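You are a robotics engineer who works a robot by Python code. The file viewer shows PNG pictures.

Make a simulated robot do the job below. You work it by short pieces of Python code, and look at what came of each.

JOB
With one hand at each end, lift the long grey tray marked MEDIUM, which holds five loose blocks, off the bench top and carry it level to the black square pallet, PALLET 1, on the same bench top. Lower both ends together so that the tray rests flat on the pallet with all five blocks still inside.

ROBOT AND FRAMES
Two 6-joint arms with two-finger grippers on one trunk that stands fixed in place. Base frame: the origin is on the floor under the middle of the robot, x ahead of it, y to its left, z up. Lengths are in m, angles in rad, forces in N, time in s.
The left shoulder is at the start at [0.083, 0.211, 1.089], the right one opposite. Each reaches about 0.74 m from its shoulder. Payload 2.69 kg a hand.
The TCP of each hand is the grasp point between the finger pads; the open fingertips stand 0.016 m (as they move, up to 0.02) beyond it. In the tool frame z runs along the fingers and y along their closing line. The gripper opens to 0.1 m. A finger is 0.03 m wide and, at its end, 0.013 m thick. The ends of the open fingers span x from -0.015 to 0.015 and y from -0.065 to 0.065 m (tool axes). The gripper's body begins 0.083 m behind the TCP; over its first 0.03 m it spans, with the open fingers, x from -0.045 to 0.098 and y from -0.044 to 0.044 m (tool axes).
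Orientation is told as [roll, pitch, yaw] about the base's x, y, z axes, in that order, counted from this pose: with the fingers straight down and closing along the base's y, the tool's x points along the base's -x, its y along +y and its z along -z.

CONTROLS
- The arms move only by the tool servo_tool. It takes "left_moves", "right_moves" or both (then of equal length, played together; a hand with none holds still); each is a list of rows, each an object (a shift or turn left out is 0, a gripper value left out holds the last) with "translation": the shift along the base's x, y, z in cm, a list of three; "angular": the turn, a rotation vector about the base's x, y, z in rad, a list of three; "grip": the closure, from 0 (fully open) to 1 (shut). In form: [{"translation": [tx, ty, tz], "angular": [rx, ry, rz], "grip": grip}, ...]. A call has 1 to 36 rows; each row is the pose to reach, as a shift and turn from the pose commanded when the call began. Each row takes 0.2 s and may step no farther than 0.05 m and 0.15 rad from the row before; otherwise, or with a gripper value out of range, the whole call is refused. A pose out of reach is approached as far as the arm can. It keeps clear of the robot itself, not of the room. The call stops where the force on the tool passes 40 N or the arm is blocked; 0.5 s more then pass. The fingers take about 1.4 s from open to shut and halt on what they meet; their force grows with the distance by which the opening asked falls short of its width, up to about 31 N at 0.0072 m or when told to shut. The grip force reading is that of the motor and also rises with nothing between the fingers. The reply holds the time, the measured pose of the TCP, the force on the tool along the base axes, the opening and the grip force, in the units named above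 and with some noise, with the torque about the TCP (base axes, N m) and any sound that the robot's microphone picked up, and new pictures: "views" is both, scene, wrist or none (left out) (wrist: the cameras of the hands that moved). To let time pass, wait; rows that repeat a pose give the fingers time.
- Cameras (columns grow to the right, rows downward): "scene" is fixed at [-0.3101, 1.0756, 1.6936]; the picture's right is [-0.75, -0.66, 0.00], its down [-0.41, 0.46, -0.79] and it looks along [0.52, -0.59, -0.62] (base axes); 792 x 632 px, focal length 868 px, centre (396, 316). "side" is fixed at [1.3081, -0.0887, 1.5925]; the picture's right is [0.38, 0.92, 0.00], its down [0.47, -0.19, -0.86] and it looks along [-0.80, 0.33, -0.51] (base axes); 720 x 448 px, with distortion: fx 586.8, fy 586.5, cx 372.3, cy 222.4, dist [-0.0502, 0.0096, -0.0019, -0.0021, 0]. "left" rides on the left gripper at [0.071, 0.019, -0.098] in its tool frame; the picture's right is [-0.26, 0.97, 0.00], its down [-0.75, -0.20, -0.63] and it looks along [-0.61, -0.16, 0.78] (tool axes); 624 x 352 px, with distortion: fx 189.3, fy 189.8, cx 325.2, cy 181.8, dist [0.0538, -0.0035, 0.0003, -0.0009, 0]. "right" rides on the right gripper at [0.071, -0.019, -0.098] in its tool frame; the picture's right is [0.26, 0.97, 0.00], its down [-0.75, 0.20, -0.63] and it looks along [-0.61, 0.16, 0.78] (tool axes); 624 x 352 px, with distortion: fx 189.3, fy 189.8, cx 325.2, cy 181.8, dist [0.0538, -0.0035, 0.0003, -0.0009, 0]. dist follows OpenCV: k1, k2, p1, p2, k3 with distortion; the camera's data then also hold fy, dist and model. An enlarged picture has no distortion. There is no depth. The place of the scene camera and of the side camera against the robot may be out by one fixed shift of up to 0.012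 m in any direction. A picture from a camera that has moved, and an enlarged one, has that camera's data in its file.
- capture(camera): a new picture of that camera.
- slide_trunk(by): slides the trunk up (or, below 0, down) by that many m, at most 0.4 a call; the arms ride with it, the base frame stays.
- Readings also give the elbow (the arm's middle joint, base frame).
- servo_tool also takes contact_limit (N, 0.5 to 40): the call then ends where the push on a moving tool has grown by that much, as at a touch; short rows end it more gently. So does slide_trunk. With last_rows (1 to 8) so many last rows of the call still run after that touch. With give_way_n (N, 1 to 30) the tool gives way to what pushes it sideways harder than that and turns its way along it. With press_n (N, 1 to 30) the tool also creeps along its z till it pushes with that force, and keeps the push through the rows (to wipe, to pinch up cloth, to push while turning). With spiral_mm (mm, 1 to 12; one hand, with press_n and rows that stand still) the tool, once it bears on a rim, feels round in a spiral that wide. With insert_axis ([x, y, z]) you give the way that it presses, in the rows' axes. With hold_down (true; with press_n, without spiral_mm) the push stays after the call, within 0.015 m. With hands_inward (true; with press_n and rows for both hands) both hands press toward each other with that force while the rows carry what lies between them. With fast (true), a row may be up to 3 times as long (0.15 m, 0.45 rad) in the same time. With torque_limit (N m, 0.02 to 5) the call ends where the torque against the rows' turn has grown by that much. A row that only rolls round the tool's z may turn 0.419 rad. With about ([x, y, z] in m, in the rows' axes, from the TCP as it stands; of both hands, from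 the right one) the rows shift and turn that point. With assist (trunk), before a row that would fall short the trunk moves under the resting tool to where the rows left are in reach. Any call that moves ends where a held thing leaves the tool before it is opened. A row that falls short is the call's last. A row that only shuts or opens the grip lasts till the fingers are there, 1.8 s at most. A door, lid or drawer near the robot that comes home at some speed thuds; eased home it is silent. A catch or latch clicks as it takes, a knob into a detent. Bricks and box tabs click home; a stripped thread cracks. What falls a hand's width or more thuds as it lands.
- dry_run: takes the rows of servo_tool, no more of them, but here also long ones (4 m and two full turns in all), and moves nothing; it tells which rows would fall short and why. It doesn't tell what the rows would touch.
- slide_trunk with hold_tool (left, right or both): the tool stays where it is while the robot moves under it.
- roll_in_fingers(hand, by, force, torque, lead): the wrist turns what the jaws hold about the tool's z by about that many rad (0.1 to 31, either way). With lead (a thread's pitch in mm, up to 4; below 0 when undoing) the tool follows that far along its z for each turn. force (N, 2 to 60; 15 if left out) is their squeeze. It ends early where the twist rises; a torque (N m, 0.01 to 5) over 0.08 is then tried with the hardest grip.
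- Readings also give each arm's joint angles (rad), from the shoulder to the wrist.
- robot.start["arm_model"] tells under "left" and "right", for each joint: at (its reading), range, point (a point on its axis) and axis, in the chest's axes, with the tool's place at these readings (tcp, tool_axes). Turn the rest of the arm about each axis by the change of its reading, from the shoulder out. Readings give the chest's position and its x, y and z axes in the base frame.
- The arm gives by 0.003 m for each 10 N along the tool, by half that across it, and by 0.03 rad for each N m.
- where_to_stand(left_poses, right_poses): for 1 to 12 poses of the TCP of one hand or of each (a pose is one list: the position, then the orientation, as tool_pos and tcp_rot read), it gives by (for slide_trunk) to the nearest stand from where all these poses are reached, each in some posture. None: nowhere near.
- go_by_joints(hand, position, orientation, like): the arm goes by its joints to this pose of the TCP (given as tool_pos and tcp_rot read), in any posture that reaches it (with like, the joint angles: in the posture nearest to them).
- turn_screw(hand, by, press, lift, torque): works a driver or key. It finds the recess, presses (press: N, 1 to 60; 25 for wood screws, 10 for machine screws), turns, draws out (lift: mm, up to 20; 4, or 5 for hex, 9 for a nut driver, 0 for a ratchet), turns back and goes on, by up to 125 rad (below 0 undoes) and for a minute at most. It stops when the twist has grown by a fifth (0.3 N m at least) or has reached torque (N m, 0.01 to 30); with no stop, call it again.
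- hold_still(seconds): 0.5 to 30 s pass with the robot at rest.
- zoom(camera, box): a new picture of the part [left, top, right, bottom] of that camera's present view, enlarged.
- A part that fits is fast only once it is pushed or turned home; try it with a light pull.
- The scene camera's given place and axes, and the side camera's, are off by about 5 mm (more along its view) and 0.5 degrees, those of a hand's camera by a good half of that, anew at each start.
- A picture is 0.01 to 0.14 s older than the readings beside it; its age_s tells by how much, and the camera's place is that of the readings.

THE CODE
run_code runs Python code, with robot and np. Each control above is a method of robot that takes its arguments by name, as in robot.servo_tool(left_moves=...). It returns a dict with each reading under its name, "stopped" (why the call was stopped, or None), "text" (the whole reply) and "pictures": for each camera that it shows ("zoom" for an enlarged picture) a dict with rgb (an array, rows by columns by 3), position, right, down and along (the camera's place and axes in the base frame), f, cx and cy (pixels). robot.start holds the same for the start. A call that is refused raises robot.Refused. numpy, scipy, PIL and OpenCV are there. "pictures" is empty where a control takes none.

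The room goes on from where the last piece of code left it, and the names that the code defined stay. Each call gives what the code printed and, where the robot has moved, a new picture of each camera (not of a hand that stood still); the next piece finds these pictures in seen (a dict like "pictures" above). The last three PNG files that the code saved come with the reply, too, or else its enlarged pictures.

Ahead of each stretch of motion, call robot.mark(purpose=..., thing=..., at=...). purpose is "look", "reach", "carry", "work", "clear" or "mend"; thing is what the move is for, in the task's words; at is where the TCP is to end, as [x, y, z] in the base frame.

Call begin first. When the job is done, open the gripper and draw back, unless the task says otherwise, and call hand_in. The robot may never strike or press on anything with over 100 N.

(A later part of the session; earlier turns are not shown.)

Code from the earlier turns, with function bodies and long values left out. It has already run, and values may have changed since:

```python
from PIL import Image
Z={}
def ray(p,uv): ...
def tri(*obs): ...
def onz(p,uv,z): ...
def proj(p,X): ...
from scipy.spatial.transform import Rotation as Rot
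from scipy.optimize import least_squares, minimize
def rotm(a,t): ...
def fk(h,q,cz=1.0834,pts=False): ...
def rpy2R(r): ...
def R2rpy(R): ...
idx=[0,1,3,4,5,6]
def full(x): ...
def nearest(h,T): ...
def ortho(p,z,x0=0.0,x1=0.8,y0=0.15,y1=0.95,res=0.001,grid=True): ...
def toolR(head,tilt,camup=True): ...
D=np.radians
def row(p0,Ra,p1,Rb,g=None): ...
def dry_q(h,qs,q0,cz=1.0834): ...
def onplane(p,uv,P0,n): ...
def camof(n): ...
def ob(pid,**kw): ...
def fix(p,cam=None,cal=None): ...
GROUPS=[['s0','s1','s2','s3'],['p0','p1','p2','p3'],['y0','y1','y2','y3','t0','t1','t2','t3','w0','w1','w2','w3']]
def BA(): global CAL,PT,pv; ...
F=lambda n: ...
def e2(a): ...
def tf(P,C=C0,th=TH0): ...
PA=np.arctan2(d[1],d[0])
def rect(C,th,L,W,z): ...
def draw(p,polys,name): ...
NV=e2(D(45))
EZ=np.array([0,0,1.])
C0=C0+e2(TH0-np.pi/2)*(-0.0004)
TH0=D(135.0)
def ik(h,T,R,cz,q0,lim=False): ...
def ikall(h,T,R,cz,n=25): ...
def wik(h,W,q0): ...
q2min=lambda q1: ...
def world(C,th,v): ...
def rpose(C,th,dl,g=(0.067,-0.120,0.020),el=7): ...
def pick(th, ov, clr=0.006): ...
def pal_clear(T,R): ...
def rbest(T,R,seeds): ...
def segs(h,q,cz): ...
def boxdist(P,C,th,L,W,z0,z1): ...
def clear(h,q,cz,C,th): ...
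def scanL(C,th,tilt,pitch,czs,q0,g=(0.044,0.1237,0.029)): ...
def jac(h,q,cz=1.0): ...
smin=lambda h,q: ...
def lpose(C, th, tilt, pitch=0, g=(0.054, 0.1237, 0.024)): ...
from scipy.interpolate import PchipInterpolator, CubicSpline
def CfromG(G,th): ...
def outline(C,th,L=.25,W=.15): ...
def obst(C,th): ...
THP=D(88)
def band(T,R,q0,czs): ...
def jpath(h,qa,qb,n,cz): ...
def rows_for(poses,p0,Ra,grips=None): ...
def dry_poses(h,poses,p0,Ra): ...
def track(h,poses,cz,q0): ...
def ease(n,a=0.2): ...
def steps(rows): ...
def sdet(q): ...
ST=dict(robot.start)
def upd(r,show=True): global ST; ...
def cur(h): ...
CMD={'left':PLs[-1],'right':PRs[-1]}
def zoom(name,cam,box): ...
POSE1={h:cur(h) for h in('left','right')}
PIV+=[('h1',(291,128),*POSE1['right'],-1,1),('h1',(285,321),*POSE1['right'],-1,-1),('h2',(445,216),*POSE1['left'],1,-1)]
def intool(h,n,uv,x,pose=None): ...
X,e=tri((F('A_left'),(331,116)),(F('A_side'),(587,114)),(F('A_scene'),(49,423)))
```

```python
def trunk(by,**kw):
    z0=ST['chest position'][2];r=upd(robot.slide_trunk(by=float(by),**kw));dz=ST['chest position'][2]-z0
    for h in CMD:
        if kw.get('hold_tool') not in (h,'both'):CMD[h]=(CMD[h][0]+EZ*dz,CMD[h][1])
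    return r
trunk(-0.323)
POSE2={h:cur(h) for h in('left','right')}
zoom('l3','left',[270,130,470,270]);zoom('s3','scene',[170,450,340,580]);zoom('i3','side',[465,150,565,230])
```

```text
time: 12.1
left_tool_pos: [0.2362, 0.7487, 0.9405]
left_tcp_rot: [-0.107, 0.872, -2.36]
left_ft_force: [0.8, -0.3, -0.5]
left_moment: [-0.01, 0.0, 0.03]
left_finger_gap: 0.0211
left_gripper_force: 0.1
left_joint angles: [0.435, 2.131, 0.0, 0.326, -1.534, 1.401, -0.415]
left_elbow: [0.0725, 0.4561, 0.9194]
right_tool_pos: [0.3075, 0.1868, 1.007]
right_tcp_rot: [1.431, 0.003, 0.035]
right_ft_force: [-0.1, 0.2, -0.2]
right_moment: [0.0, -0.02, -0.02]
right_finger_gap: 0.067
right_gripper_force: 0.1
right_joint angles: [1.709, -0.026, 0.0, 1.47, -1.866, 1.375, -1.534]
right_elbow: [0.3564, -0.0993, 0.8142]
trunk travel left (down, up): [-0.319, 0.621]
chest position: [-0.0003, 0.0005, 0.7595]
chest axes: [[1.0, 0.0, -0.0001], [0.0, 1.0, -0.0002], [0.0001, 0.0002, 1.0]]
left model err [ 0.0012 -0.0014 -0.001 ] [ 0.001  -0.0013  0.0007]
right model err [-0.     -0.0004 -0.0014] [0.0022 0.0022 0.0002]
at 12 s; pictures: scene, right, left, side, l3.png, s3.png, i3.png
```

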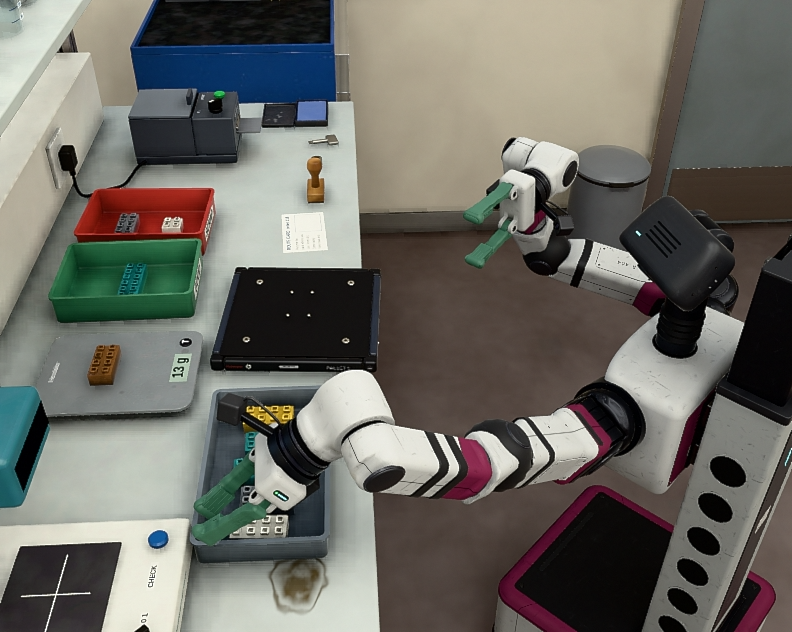

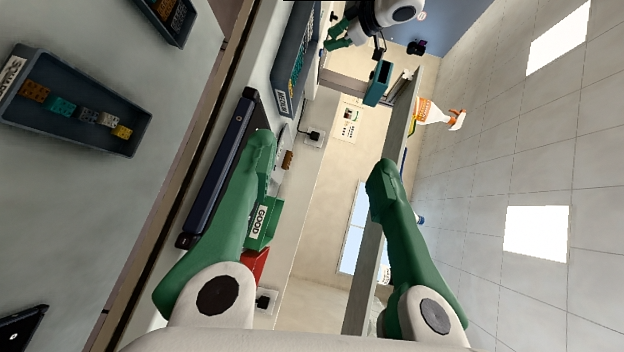

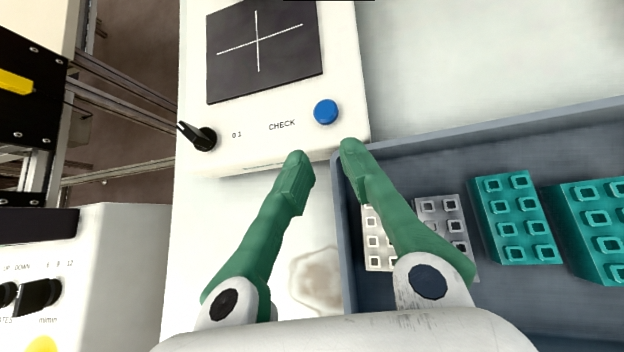

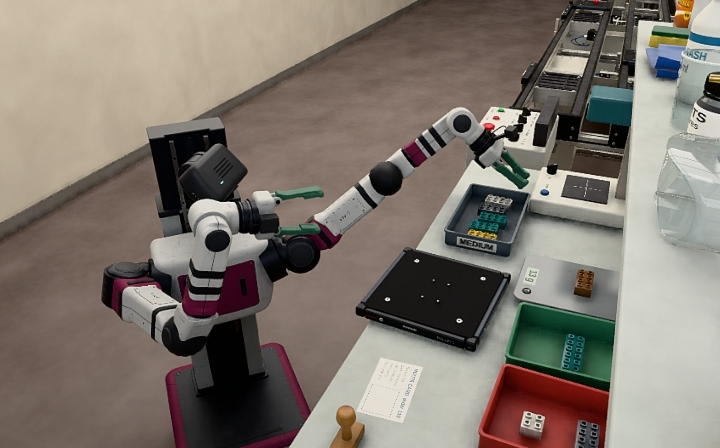

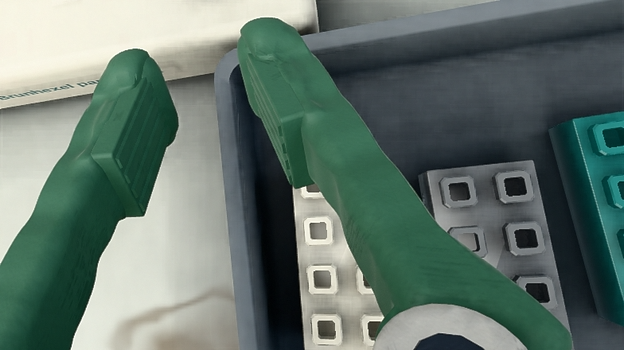

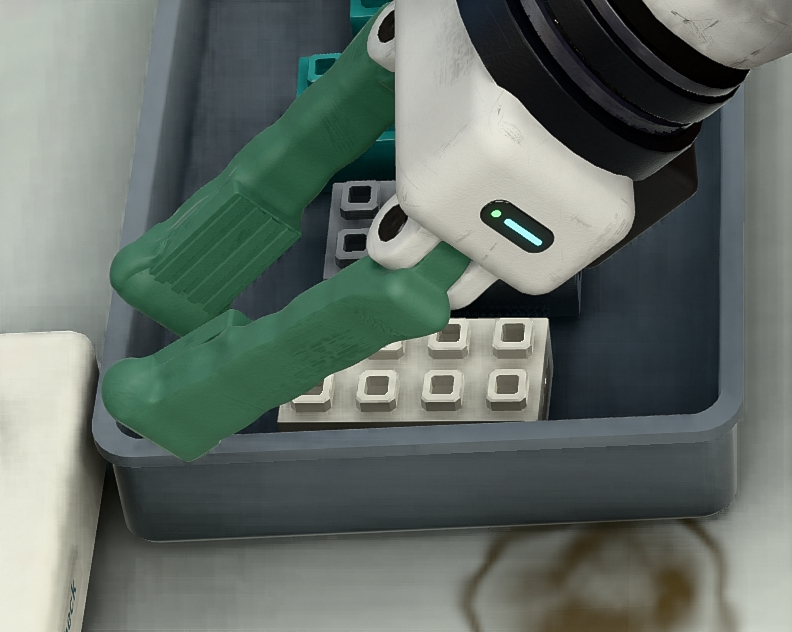

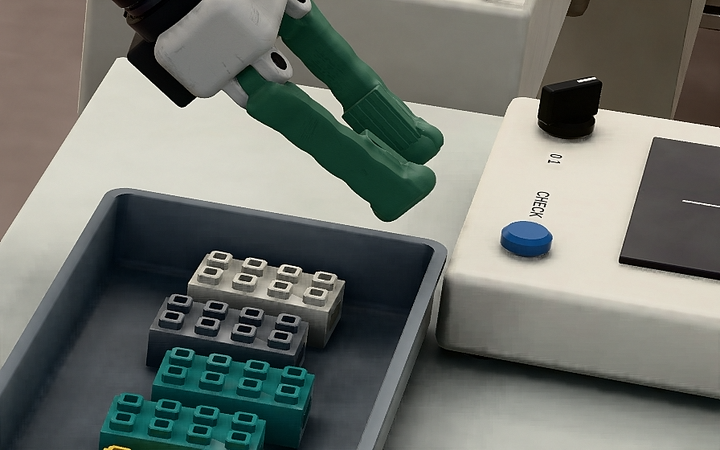

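```python
for k in seen: seen[k]['cam']=k;Z['B_'+k]=seen[k]
ob('w3',l3=(326,329),s3=(507,384),i3=(219,257));ob('w1',s3=(512,333),i3=(210,272));ob('w2',i3=(324,277));ob('w0',i3=(316,293))
ob('t0',B_left=(520,181.5));ob('t2',B_left=(493,185));ob('t1',B_left=(545.5,252));ob('t3',B_left=(515.5,253.5))
PIV+=[('s3',(392,223),*POSE2['left'],1,-1),('i3',(279,61),*POSE2['left'],1,1)]
BA()
for k in ['w0','w1','w2','w3']:print(k,tf(PT[k],C0,TH0))
ZR=PT['w0'][2]+0.0128
for nm,n,uv in [('far outer','l3',(220,150)),('far outer','l3',(238,340)),('far inner','l3',(241,150)),('far inner','l3',(267,340)),('right outer','l3',(400,20)),('right inner','l3',(400,36)),('left outer','l2_tray',(130,320)),('near outer','l2_tray',(521,150)),('near outer','l2_tray',(549,270)),('left outer','l2_tray',(500,307)),('right outer','l2_tray',(420,35)),('far inner','s3',(400,422)),('far outer','s3',(400,440))]:
    print(nm,n,tf(onz(F(n),uv,ZR),C0,TH0))
print('TCP',tf(cur('left')[0],C0,TH0))
# finger outline, on the planes of the fingers
p,R=cur('left')
for nm,uv,y in [('tip upper',(437,178),.019),('tip lower',(387,222),.021),('bulb rear',(369,203),.026),('shank',(340,179),.026),('shank',(300,150),.03),('body',(181,108),.012)]:
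    X=onplane(F('i3'),uv,p+y*R[:,1],R[:,1]);print(nm,tf(X,C0,TH0),R.T@(X-p))
for nm,uv,y in [('tip upper',(102,388),-.019),('tip lower',(190,461),-.024),('tip upper inner',(110,275),.019)]:
    X=onplane(F('s3'),uv,p+y*R[:,1],R[:,1]);print(nm,tf(X,C0,TH0),R.T@(X-p))
```

```text
rms 0.5327844258735347 max 2.7018305661168256 {'scene': array([ 0.0043,  0.0058, -0.0039,  0.0069,  0.0003, -0.0058]), 'side': array([-0.0028,  0.0039,  0.0037, -0.0048, -0.0016,  0.0051]), 'left': array([-0.0018, -0.0009, -0.0035, -0.0033, -0.0025, -0.0005]), 'right': array([ 0.0006, -0.0015,  0.0005,  0.0026,  0.0033,  0.0034])} piv [ 0.0123  0.0322 -0.0746] sd [0.0008 0.0005 0.001 ] [0.0005 0.0005 0.0011]
w0 [0.027  0.0842 0.8863]
w1 [-0.0211  0.086   0.8864]
w2 [0.0276 0.1003 0.8864]
w3 [-0.0205  0.102   0.8863]
far outer l3 [0.0414 0.1288 0.8991]
far outer l3 [-0.02    0.1289  0.8991]
far inner l3 [0.0405 0.1216 0.8991]
far inner l3 [-0.0203  0.1196  0.8991]
right outer l3 [0.0761 0.0653 0.8991]
right inner l3 [0.0708 0.0662 0.8991]
left outer l2_tray [-0.0792  0.0976  0.8991]
near outer l2_tray [ 0.0047 -0.1276  0.8991]
near outer l2_tray [-0.0606 -0.1271  0.8991]
left outer l2_tray [-0.079  -0.1002  0.8991]
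right outer l2_tray [ 0.0763 -0.0911  0.8991]
far inner s3 [0.0031 0.1221 0.8991]
far outer s3 [0.0027 0.1275 0.8991]
TCP [0.0453 0.123  0.9405]
tip upper [0.0695 0.1057 0.9413] [0.0162 0.019  0.0161]
tip lower [0.0511 0.1039 0.917 ] [-0.0142  0.021   0.0175]
bulb rear [0.043  0.0975 0.9279] [-0.011   0.026   0.0037]
shank [0.0295 0.0958 0.938 ] [-0.012   0.026  -0.0133]
shank [0.0117 0.0894 0.9518] [-0.0129  0.03   -0.0363]
body [-0.0446  0.1028  0.9562] [-0.0458  0.012  -0.0807]
tip upper [0.0653 0.1435 0.9431] [ 0.0148 -0.019   0.0157]
tip lower [0.0474 0.1486 0.9219] [-0.013  -0.024   0.0162]
tip upper inner [0.0689 0.1059 0.9378] [0.0132 0.019  0.0179]
at 12 s; pictures: none, as the robot has not moved
```

```python
ZB=0.8595;C0=world(C0,TH0,(-0.0013,0.0004,0));C0[2]=ZB
PC=np.mean([PT['s%d'%i] for i in range(4)],0);PIN=np.mean([PT['p%d'%i] for i in range(4)],0);PCOR=rect(PC,PA,.24,.24,ZB)[2]
NE=np.mean([onz(F(n),uv,ZB)@NV for n,uv in [('sc_tray',(704,30)),('sc_tray',(718,300)),('sc_pal',(619,510)),('si_tray',(30,350)),('l2_pal',(300,299))]]);print(PC,PIN,PCOR,NE)
trunk(-0.048,contact_limit=5)
zoom('l4','left',[270,110,470,250]);zoom('s4','scene',[170,470,340,590]);zoom('i4','side',[475,165,555,225])
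```

```text
[0.4931 0.3802 0.8831] [0.5016 0.3732 0.8875] [0.3238 0.3924 0.8595] 0.5209214715141048
time: 15.5
left_tool_pos: [0.2366, 0.7488, 0.8918]
left_tcp_rot: [-0.107, 0.872, -2.36]
left_ft_force: [0.4, 0.3, 0.0]
left_moment: [-0.04, 0.03, -0.03]
left_finger_gap: 0.0211
left_gripper_force: 0.1
left_joint angles: [0.443, 2.128, 0.0, 0.328, -1.543, 1.401, -0.415]
left_elbow: [0.0691, 0.4541, 0.8728]
right_tool_pos: [0.3062, 0.1887, 0.9584]
right_tcp_rot: [1.431, 0.003, 0.035]
right_ft_force: [-0.6, 0.8, 0.5]
right_moment: [-0.03, 0.03, 0.0]
right_finger_gap: 0.067
right_gripper_force: 0.0
right_joint angles: [1.707, -0.028, 0.0, 1.473, -1.868, 1.377, -1.534]
right_elbow: [0.3553, -0.0989, 0.7656]
trunk travel left (down, up): [-0.271, 0.669]
chest position: [-0.0008, 0.0007, 0.7132]
chest axes: [[1.0, 0.0, -0.0001], [0.0, 1.0, -0.0003], [0.0001, 0.0003, 1.0]]
left model err [ 0.0007 -0.0009  0.0004] [ 0.0008 -0.0006  0.0011]
right model err [ 0.001  -0.0021 -0.0001] [0.001  0.0012 0.0005]
at 16 s; pictures: scene, right, left, side, l4.png, s4.png, i4.png
```

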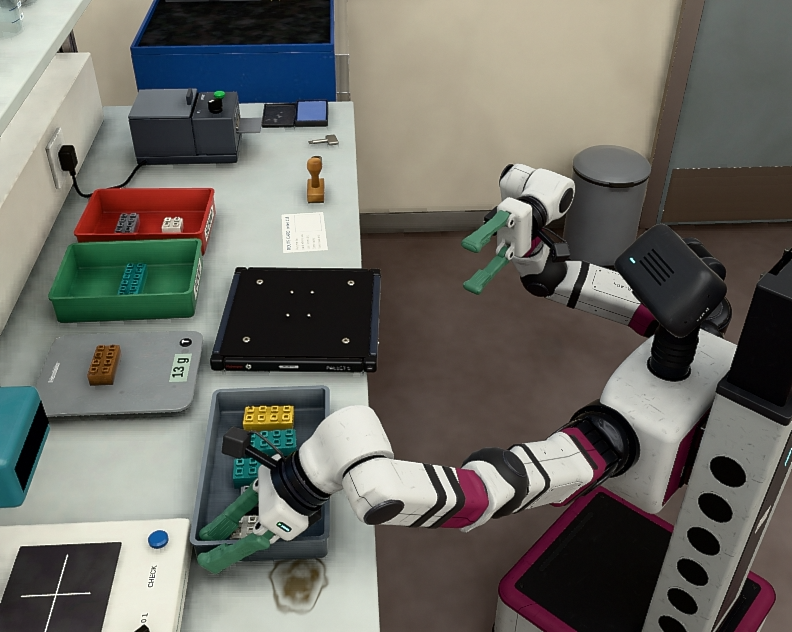

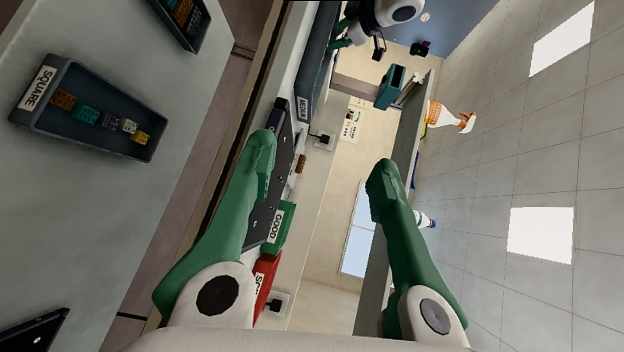

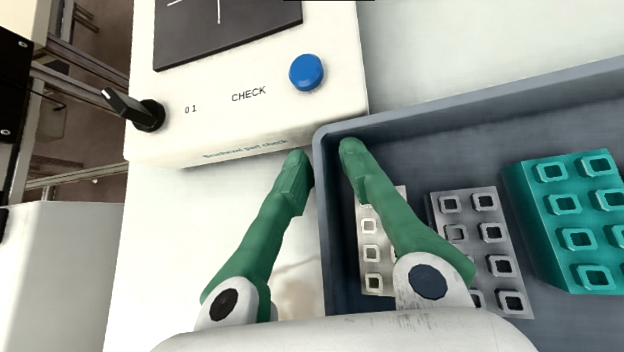

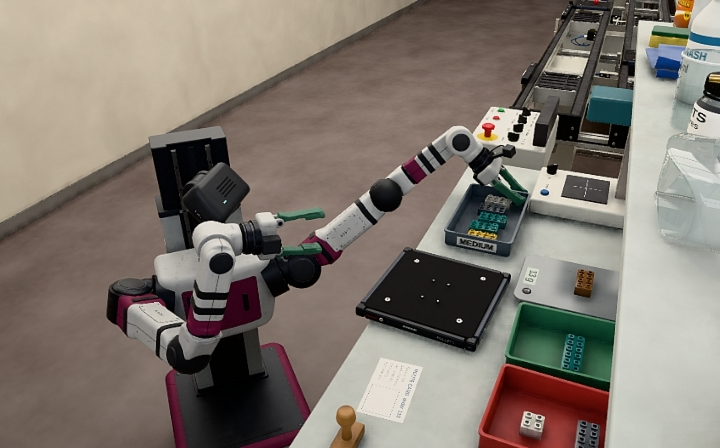

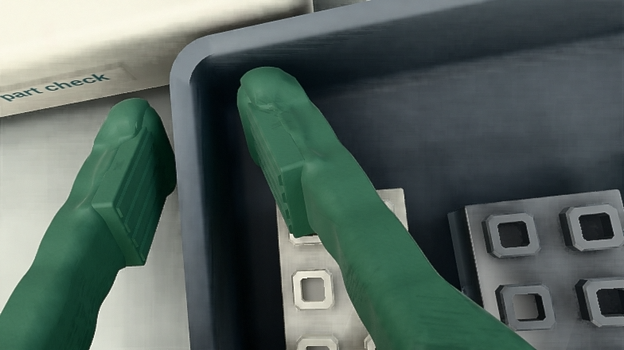

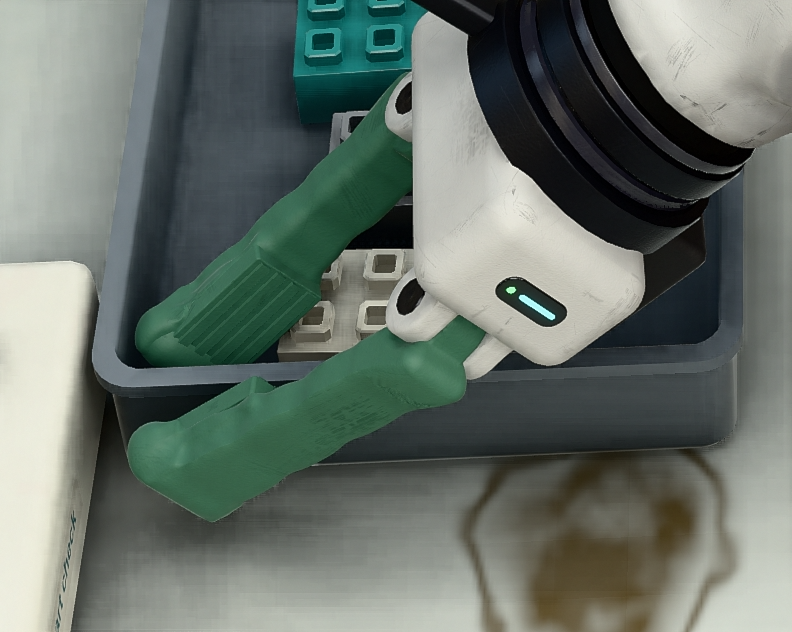

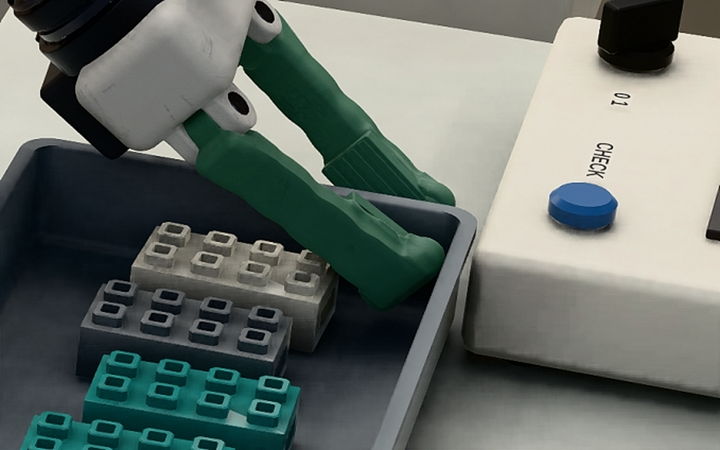

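```python
CMD['left']=(np.array([0.2365,0.7488,0.8918]),CMD['left'][1]);CMD['right']=(np.array([0.3070,0.1873,0.9581]),CMD['right'][1])
upd(robot.servo_tool(left_moves=[{'grip':0.87},{'grip':1.0}]))
zoom('l5','left',[270,110,470,250]);zoom('s5','scene',[160,370,370,590]);zoom('i5','side',[435,165,555,262])
```

```text
time: 17.1
left_tool_pos: [0.2365, 0.7482, 0.8913]
left_tcp_rot: [-0.107, 0.874, -2.361]
left_ft_force: [1.3, -1.0, 0.6]
left_mean force: [-0.08, -0.33, 0.08]
left_moment: [0.0, -0.03, 0.0]
left_finger_gap: 0.0032
left_gripper_force: 27.9
left_joint angles: [0.475, 2.122, 0.0, 0.344, -1.574, 1.407, -0.407]
left_elbow: [0.0704, 0.4546, 0.8698]
right_tool_pos: [0.3062, 0.1885, 0.9583]
right_tcp_rot: [1.431, 0.003, 0.035]
right_ft_force: [-0.1, 0.4, -0.4]
right_mean force: [-0.07, 0.01, 0.11]
right_moment: [0.01, 0.01, 0.02]
right_finger_gap: 0.067
right_gripper_force: 0.1
right_joint angles: [1.707, -0.028, 0.0, 1.473, -1.869, 1.377, -1.534]
right_elbow: [0.3553, -0.0989, 0.7656]
left joints allow a turn about the tool's z of: [2.618, -3.316]
trunk travel left (down, up): [-0.271, 0.669]
chest position: [-0.0008, 0.0006, 0.7132]
chest axes: [[1.0, -0.0001, -0.0001], [0.0001, 1.0, -0.0001], [0.0001, 0.0001, 1.0]]
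left model err [ 0.0014 -0.0008 -0.0001] [-0.0022  0.0003  0.0007]
right model err [ 0.0012 -0.0019 -0.    ] [ 0.001   0.0009 -0.0005]
at 17 s; pictures: scene, left, side, l5.png, s5.png, i5.png
```

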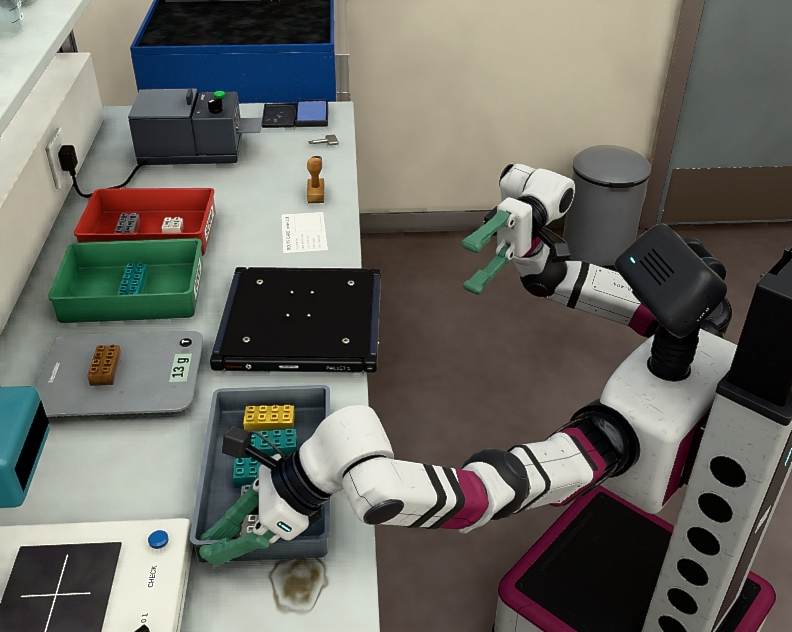

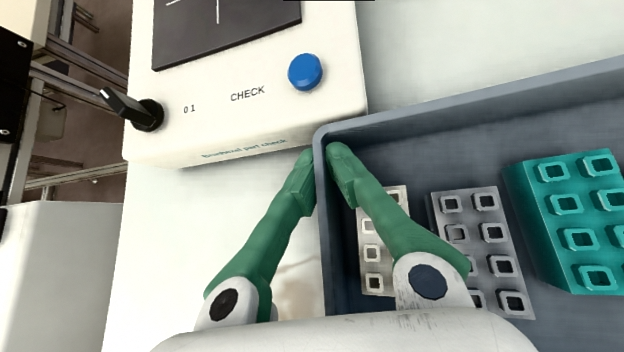

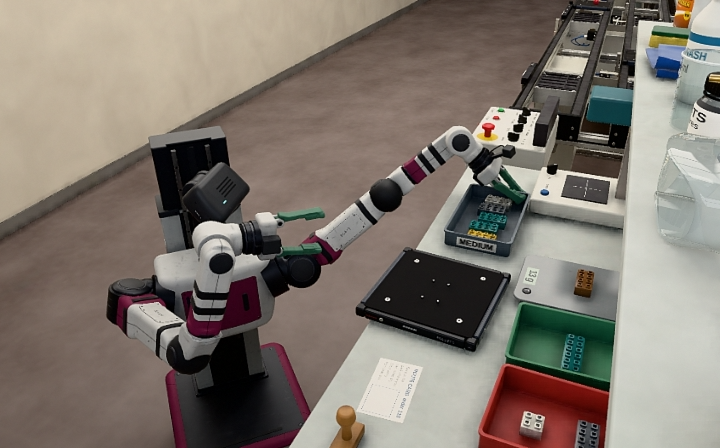

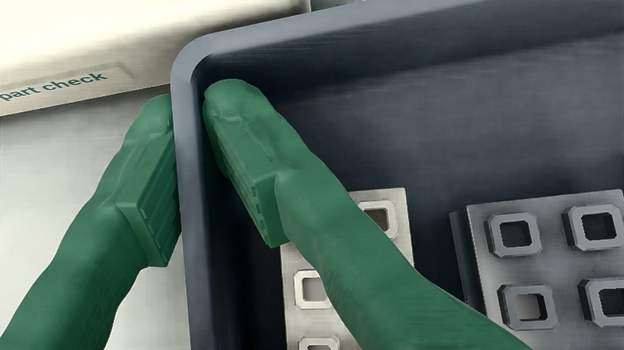

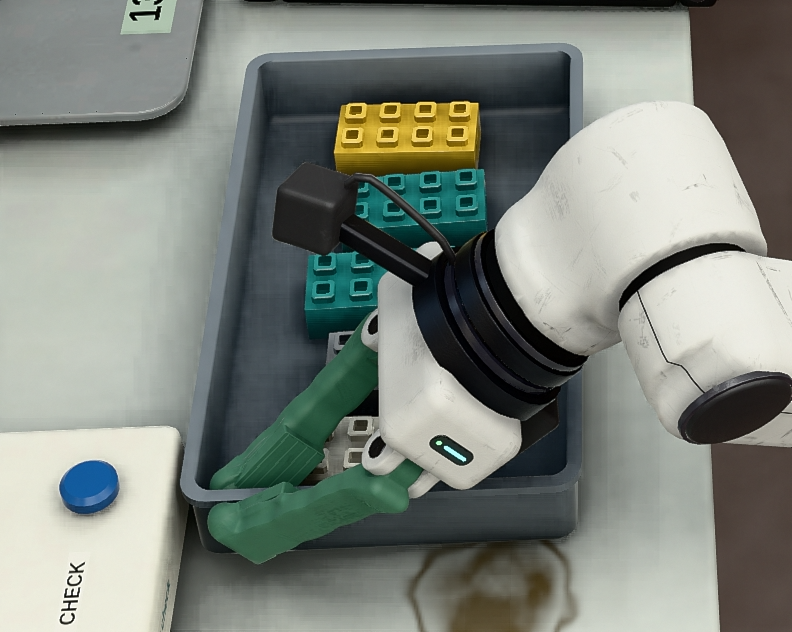

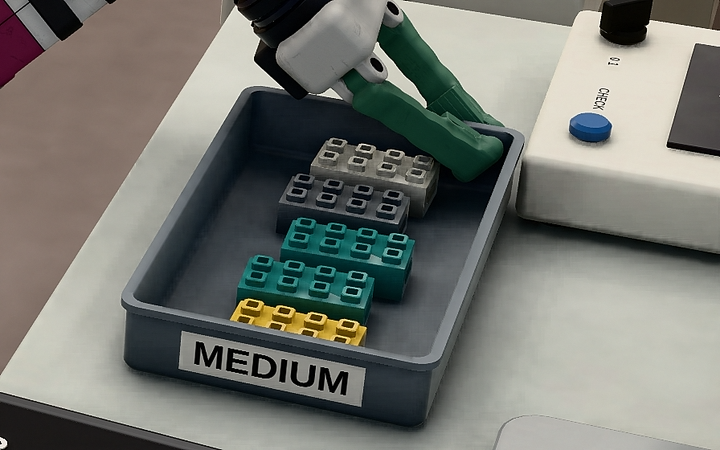

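```python
CMD['left']=(np.array([0.2365,0.7483,0.8914]),CMD['left'][1])
ME={'left':np.array([0.0012,-0.001,0.0]),'right':np.array([0.001,-0.0018,0])}  # model minus reading
G0=CMD['left'][0]+0.0125*CMD['left'][1][:,2];GL=tf(G0,C0,TH0)-[0,0,ZB];print(G0,GL)
def hand_at(G,th,pitch=-6,dz=0):
    T,R=lpose(CfromG(np.array(G),th),th,50,pitch,GL);return T+EZ*dz,R
cz=ST['chest position'][2];qL=np.array(ST['left_joint angles'])
def mid_gy(gx,th,cz,q1=0.5):
    def f(x):
        q=np.array([q1,x[0],0,*x[1:5]]);T,R=hand_at((gx,x[5]),th);X,Rt=fk('left',q,cz)
        return np.r_[X-ME['left']-T,.3*Rot.from_matrix(Rt@R.T).as_rotvec()]
    return least_squares(f,np.r_[qL[[1,3,4,5,6]],.7]).x[5]
ths=[135,130,122,114,106,98,92,88];gxs=[G0[0],.247,.259,.273,.284,.292,.298,.303]
gys=[G0[1]]+[mid_gy(x,D(t),cz) for x,t in zip(gxs[1:],ths[1:])]
GS=PchipInterpolator(-np.array(ths),np.c_[gxs,gys])
tt=np.linspace(135,88,13)
P=[hand_at(GS(-t),D(t)) for t in tt]
Q,E=track('left',[(p+ME['left'],R) for p,R in P],cz,qL)
for t,q,e in zip(tt,Q,E):
    C=CfromG(GS(-t),D(t));print(round(t),GS(-t),q[idx].round(2),round(e,4),np.round(obst(C,D(t)),3),'com in',round(C@NV-NE,3),clear('left',q,cz,C,D(t)))
print(dry_poses('left',P[1:],*CMD['left']))
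```

```text
[0.2423 0.756  0.8834] [0.0561 0.1234 0.0239]
135 [0.2423 0.756 ] [ 0.48  2.12  0.35 -1.58  1.41 -0.4 ] 0.0 [0.071 0.005] com in 0.129 {'tray': (0.017, 'hand'), 'bench': (0.057, 'hand')}
131 [0.2458 0.7506] [ 0.5   2.12  0.33 -1.55  1.43 -0.47] 0.0 [0.073 0.006] com in 0.119 {'tray': (0.017, 'hand'), 'bench': (0.057, 'hand')}
127 [0.2507 0.744 ] [ 0.5   2.11  0.32 -1.5   1.45 -0.54] 0.0 [0.065 0.007] com in 0.11 {'tray': (0.017, 'hand'), 'bench': (0.057, 'hand')}
123 [0.257  0.7362] [ 0.5   2.11  0.31 -1.45  1.47 -0.59] 0.0 [0.055 0.008] com in 0.101 {'tray': (0.017, 'hand'), 'bench': (0.057, 'hand')}
119 [0.2636 0.7276] [ 0.5   2.1   0.31 -1.41  1.49 -0.64] 0.0 [0.046 0.01 ] com in 0.093 {'tray': (0.017, 'hand'), 'bench': (0.057, 'hand')}
115 [0.2707 0.718 ] [ 0.5   2.1   0.32 -1.37  1.51 -0.69] 0.0 [0.037 0.018] com in 0.084 {'tray': (0.017, 'hand'), 'bench': (0.056, 'fore')}
112 [0.2767 0.7082] [ 0.5   2.09  0.32 -1.32  1.54 -0.73] 0.0 [0.029 0.031] com in 0.075 {'tray': (0.017, 'hand'), 'bench': (0.054, 'fore')}
108 [0.2821 0.698 ] [ 0.5   2.09  0.32 -1.28  1.56 -0.77] 0.0 [0.023 0.043] com in 0.066 {'tray': (0.017, 'hand'), 'bench': (0.052, 'fore')}
104 [0.2865 0.6875] [ 0.5   2.09  0.33 -1.25  1.59 -0.81] 0.0 [0.018 0.056] com in 0.056 {'tray': (0.017, 'hand'), 'bench': (0.05, 'fore')}
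100 [0.2903 0.6767] [ 0.5   2.08  0.33 -1.21  1.63 -0.86] 0.0 [0.015 0.068] com in 0.046 {'tray': (0.017, 'hand'), 'bench': (0.049, 'fore')}
96 [0.2941 0.6655] [ 0.5   2.08  0.33 -1.17  1.66 -0.89] 0.0 [0.012 0.08 ] com in 0.036 {'tray': (0.017, 'hand'), 'bench': (0.047, 'fore')}
92 [0.2981 0.6536] [ 0.5   2.07  0.35 -1.14  1.69 -0.92] 0.0 [0.009 0.092] com in 0.027 {'tray': (0.017, 'hand'), 'bench': (0.045, 'fore')}
88 [0.303 0.641] [ 0.5   2.07  0.36 -1.1   1.71 -0.95] 0.0 [0.011 0.104] com in 0.018 {'tray': (0.017, 'hand'), 'bench': (0.043, 'fore')}
every row is in reach
at 17 s; pictures: scene, side
```

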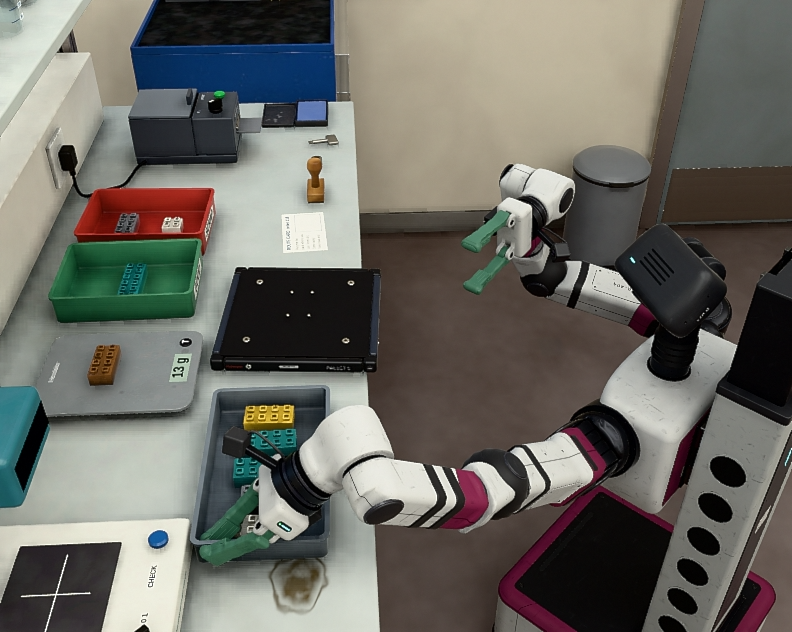

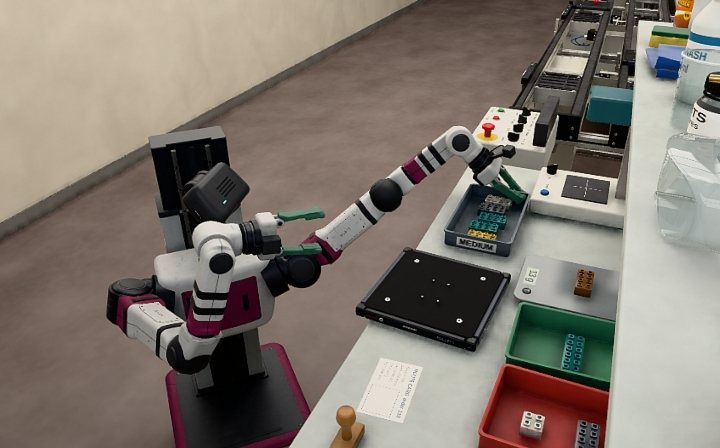

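```python
def servo(L=None,Rr=None,gl=None,gr=None,**kw):
    a={}
    if L:a['left_moves']=rows_for(L,*CMD['left'],grips=gl)
    if Rr:a['right_moves']=rows_for(Rr,*CMD['right'],grips=gr)
    r=upd(robot.servo_tool(**a,**kw))
    for h,P in (('left',L),('right',Rr)):
        if P:
            CMD[h]=P[-1] if not r['stopped'] else cur(h)
            print(h,'reading-aim',cur(h)[0]-P[-1][0],Rot.from_matrix(cur(h)[1]@P[-1][1].T).as_rotvec())
    return r
CP=pick(THP,0.046);GP=world(CP,THP,GL)
robot.mark(purpose='work',thing='long grey tray marked MEDIUM, slid on the bench top into reach of both hands',at=[float(v) for v in hand_at(GP,THP)[0]])
tt=135+(106-135)*ease(14,.25)
servo(L=[hand_at(GS(-t),D(t)) for t in tt])
zoom('l6','left',[270,110,470,250]);zoom('s6','scene',[200,330,460,560]);zoom('i6','side',[380,160,530,280])
```

```text
time: 20.3
left_tool_pos: [0.2742, 0.6898, 0.8909]
left_tcp_rot: [-0.098, 0.876, -2.85]
left_ft_force: [0.2, 0.6, 2.1]
left_moment: [-0.1, 0.0, 0.05]
left_finger_gap: 0.0032
left_gripper_force: 28.1
left_joint angles: [0.529, 2.084, 0.0, 0.33, -1.293, 1.581, -0.78]
left_elbow: [0.0727, 0.4594, 0.8609]
right_tool_pos: [0.3061, 0.1885, 0.9583]
right_tcp_rot: [1.431, 0.003, 0.035]
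right_ft_force: [0.2, 0.6, 0.2]
right_moment: [-0.04, 0.0, 0.03]
right_finger_gap: 0.067
right_gripper_force: 0.1
right_joint angles: [1.707, -0.028, 0.0, 1.473, -1.869, 1.377, -1.534]
right_elbow: [0.3553, -0.0989, 0.7656]
left joints allow a turn about the tool's z of: [2.094, -3.84]
trunk travel left (down, up): [-0.271, 0.669]
chest position: [-0.0008, 0.0006, 0.7132]
chest axes: [[1.0, -0.0001, -0.0001], [0.0001, 1.0, -0.0001], [0.0001, 0.0001, 1.0]]
left model err [ 0.0014 -0.001   0.0007] [-0.0028 -0.0015 -0.0034]
right model err [ 0.0013 -0.0019 -0.    ] [ 0.001   0.0009 -0.0005]
left reading-aim [-0.001  -0.0001 -0.0005] [-0.0032 -0.0044  0.0072]
at 20 s; pictures: scene, left, side, l6.png, s6.png, i6.png
```

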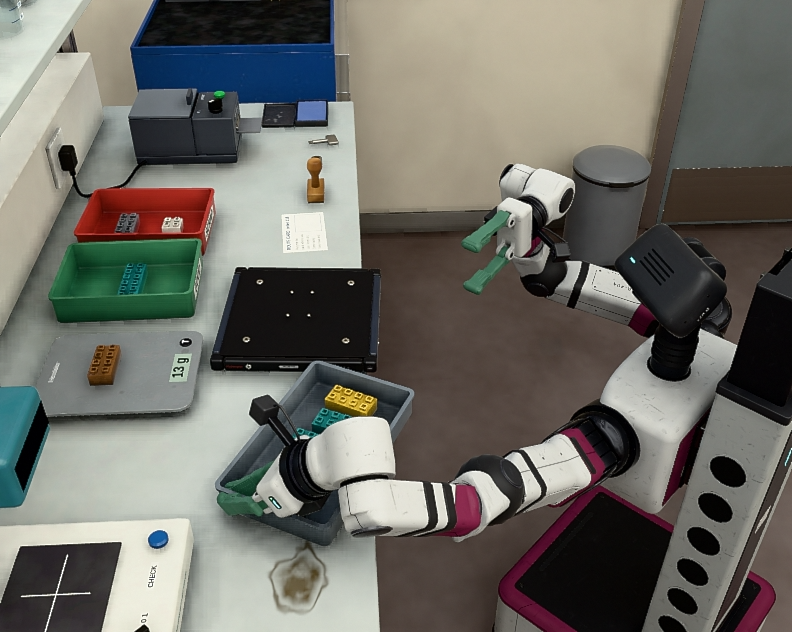

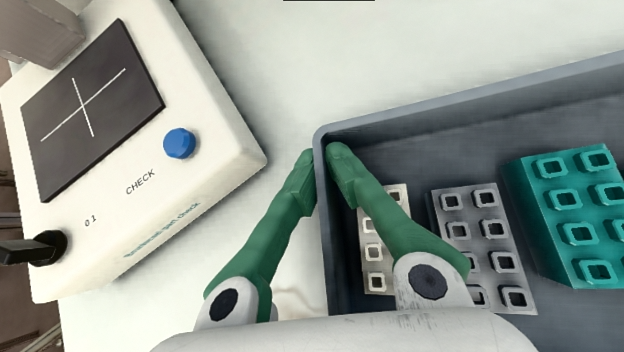

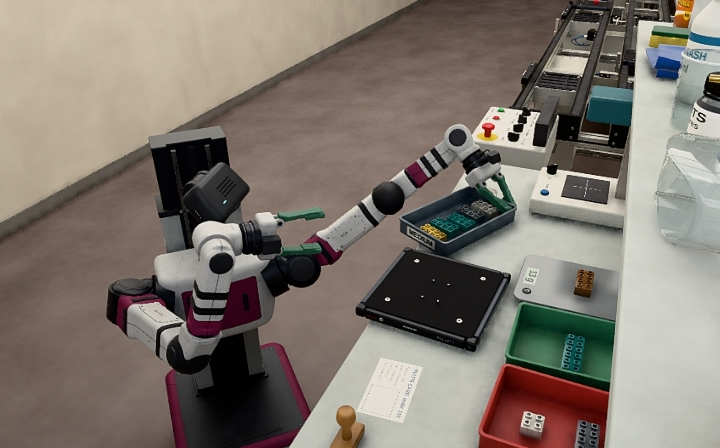

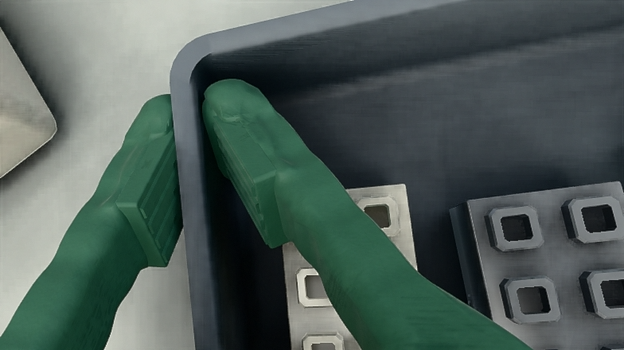

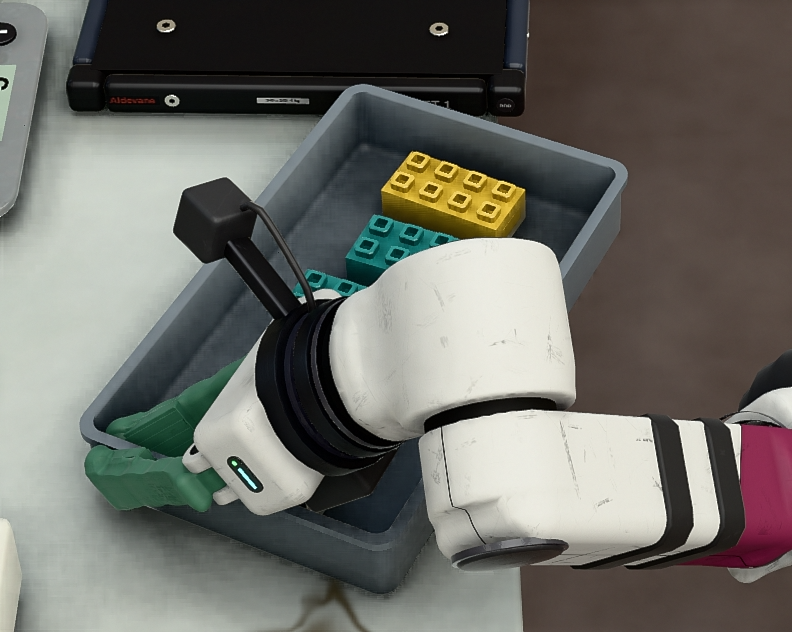

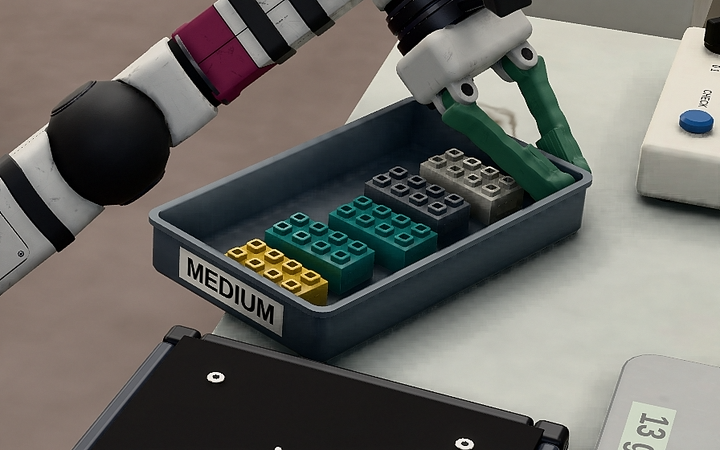

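```python
LOC={k:tf(PT[k],C0,TH0)-[0,0,ZB] for k in GROUPS[2]}
def traypose(obs,C,th,grip=True):
    def mk(x): return x[:3],Rot.from_euler('xyz',[x[3],x[4],x[5]-np.pi/2]).as_matrix()
    p,R=cur('left');G=p+0.0125*R[:,2]
    def f(x):
        c,A=mk(x);r=[]
        for n,d in obs.items():
            for k,uv in d.items():r+=list(proj(F(n),c+A@LOC[k])[0]-uv)
        if grip:r+=list((c+A@GL-G)/0.0007)
        return np.array(r+[x[3],x[4]])
    s=least_squares(f,np.r_[C,0,0,th]);c,A=mk(s.x)
    print('C',c,'near end down/right side down/heading deg',np.degrees(s.x[3:]).round(2),'rms',np.sqrt(np.mean(s.fun**2)).round(2))
    return c,s.x[5],A
c,th,A=traypose({'s6':dict(y2=(419,158),y3=(504,188),y0=(402,179),y1=(488,209)),'i6':dict(y3=(238,253),y1=(256,244),y2=(290,285),y0=(308,275),w3=(454,153),w1=(438,160))},CfromG(GS(-106),D(106)),D(106))
print(CfromG(GS(-106),D(106)),obst(c,th),GP)
for gy in (.641,.635,.63,.62,.61,.60,.585,.57,.55,.53,.48):
    G=np.array([GP[0]+(gy-GP[1])/np.tan(THP)-0.002,gy]);T,R=hand_at(G,D(87))
    o=band(T+ME['left'],R,np.array([0.3,2.2,0,.45,-1.,1.7,-.8]),np.arange(.60,.74,.002))
    print(G,[(round(a[0],3),a[1][[0,1,3]].round(2),round(a[2],4)) for a in (o[0],max(o,key=lambda a:a[2]),o[-2])])
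```

```text
C [0.2667 0.5584 0.8595] near end down/right side down/heading deg [ -0.11  -0.08 107.21] rms 0.72
[0.2641 0.5597 0.8595] (0.018327323886321967, 0.04896940639544373) [0.3019 0.4799 0.8834]
[0.3055 0.641 ] [(0.708, array([0.11, 2.12, 0.21]), 0.0064), (0.714, array([0.37, 2.08, 0.32]), 0.0093), (0.722, array([0.72, 2.01, 0.42]), 0.0062)]
[0.3053 0.635 ] [(0.7, array([0.1 , 2.14, 0.21]), 0.0066), (0.708, array([0.4 , 2.09, 0.35]), 0.0106), (0.716, array([0.72, 2.02, 0.44]), 0.0075)]
[0.3052 0.63  ] [(0.694, array([0.11, 2.16, 0.22]), 0.0073), (0.704, array([0.45, 2.09, 0.38]), 0.0117), (0.712, array([0.76, 2.02, 0.47]), 0.0078)]
[0.3048 0.62  ] [(0.682, array([0.1 , 2.19, 0.22]), 0.008), (0.694, array([0.47, 2.11, 0.41]), 0.014), (0.704, array([0.79, 2.03, 0.52]), 0.0092)]
[0.3045 0.61  ] [(0.67, array([0.06, 2.22, 0.2 ]), 0.0073), (0.684, array([0.46, 2.14, 0.44]), 0.0164), (0.698, array([0.87, 2.02, 0.58]), 0.009)]
[0.3041 0.6   ] [(0.66, array([0.09, 2.24, 0.23]), 0.0091), (0.676, array([0.48, 2.16, 0.47]), 0.0189), (0.692, array([0.91, 2.02, 0.63]), 0.0096)]
[0.3036 0.585 ] [(0.644, array([0.04, 2.29, 0.19]), 0.0073), (0.666, array([0.53, 2.18, 0.54]), 0.0226), (0.684, array([0.96, 2.03, 0.7 ]), 0.0109)]
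[0.3031 0.57  ] [(0.63, array([0.03, 2.33, 0.19]), 0.007), (0.656, array([0.54, 2.2 , 0.59]), 0.0265), (0.678, array([1.02, 2.02, 0.77]), 0.0106)]
[0.3024 0.55  ] [(0.614, array([0.07, 2.37, 0.23]), 0.0102), (0.644, array([0.56, 2.24, 0.65]), 0.0317), (0.67, array([1.02, 2.04, 0.85]), 0.0144)]
[0.3017 0.53  ] [(0.6, array([0.1 , 2.41, 0.27]), 0.014), (0.634, array([0.57, 2.27, 0.71]), 0.0369), (0.666, array([1.09, 2.03, 0.95]), 0.0132)]
[0.2999 0.48  ] [(0.6, array([0.47, 2.41, 0.74]), 0.0463), (0.618, array([0.62, 2.34, 0.89]), 0.0498), (0.66, array([1.11, 2.05, 1.15]), 0.0197)]
at 20 s; pictures: none, as the robot has not moved
```

```python
Gline=lambda gy:np.array([GP[0]+(gy-GP[1])/np.tan(THP)-0.002,gy])
GS2=PchipInterpolator([-106,-98,-92,-86.8],np.array([GS(-106),[.2905,mid_gy(.2905,D(98),cz)],[.2965,mid_gy(.2965,D(92),cz)],Gline(0.634)]))
tt=106+(86.8-106)*ease(11,.25)
P=[hand_at(GS2(-t),D(t)) for t in tt]
Q,E=track('left',[(p+ME['left'],R) for p,R in P],cz,np.array(ST['left_joint angles']))
print(Q[:,0],E.max(),[round(obst(CfromG(GS2(-t),D(t+1.3)),D(t+1.3))[0],3) for t in tt])
assert E.max()<1e-4 and Q[:,0].max()<0.8
servo(L=P)
zoom('l7','left',[270,110,470,250]);zoom('s7','scene',[220,310,480,540]);zoom('i7','side',[365,160,515,280])
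```

```text
[0.5003 0.501  0.5016 0.5012 0.4993 0.4917 0.4928 0.5201 0.5655 0.5987
 0.6104] 4.964607059522388e-16 [0.018, 0.017, 0.015, 0.013, 0.012, 0.01, 0.008, 0.006, 0.004, 0.007, 0.008]
time: 22.8
left_tool_pos: [0.2968, 0.6343, 0.892]
left_tcp_rot: [-0.1, 0.875, 3.093]
left_ft_force: [-0.5, 0.0, 0.5]
left_moment: [-0.11, -0.08, 0.0]
left_finger_gap: 0.0032
left_gripper_force: 27.8
left_joint angles: [0.618, 2.046, 0.0, 0.417, -1.199, 1.731, -0.916]
left_elbow: [0.0739, 0.4643, 0.853]
right_tool_pos: [0.306, 0.1888, 0.9583]
right_tcp_rot: [1.431, 0.003, 0.035]
right_ft_force: [-0.2, 0.6, -0.3]
right_moment: [0.01, -0.02, 0.02]
right_finger_gap: 0.067
right_gripper_force: 0.0
right_joint angles: [1.707, -0.028, 0.0, 1.473, -1.869, 1.377, -1.534]
right_elbow: [0.3553, -0.0989, 0.7656]
left joints allow a turn about the tool's z of: [2.094, -3.84]
trunk travel left (down, up): [-0.271, 0.669]
chest position: [-0.001, 0.0007, 0.7132]
chest axes: [[1.0, 0.0, 0.0001], [0.0, 1.0, -0.0003], [-0.0001, 0.0003, 1.0]]
left model err [ 0.0001 -0.0015  0.0001] [ 0.0009 -0.0022  0.0018]
right model err [ 0.0014 -0.0022 -0.    ] [ 0.001   0.0009 -0.0005]
left reading-aim [0.0011 0.0011 0.0006] [-0.0031 -0.0022  0.0036]
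at 23 s; pictures: scene, left, side, l7.png, s7.png, i7.png
```

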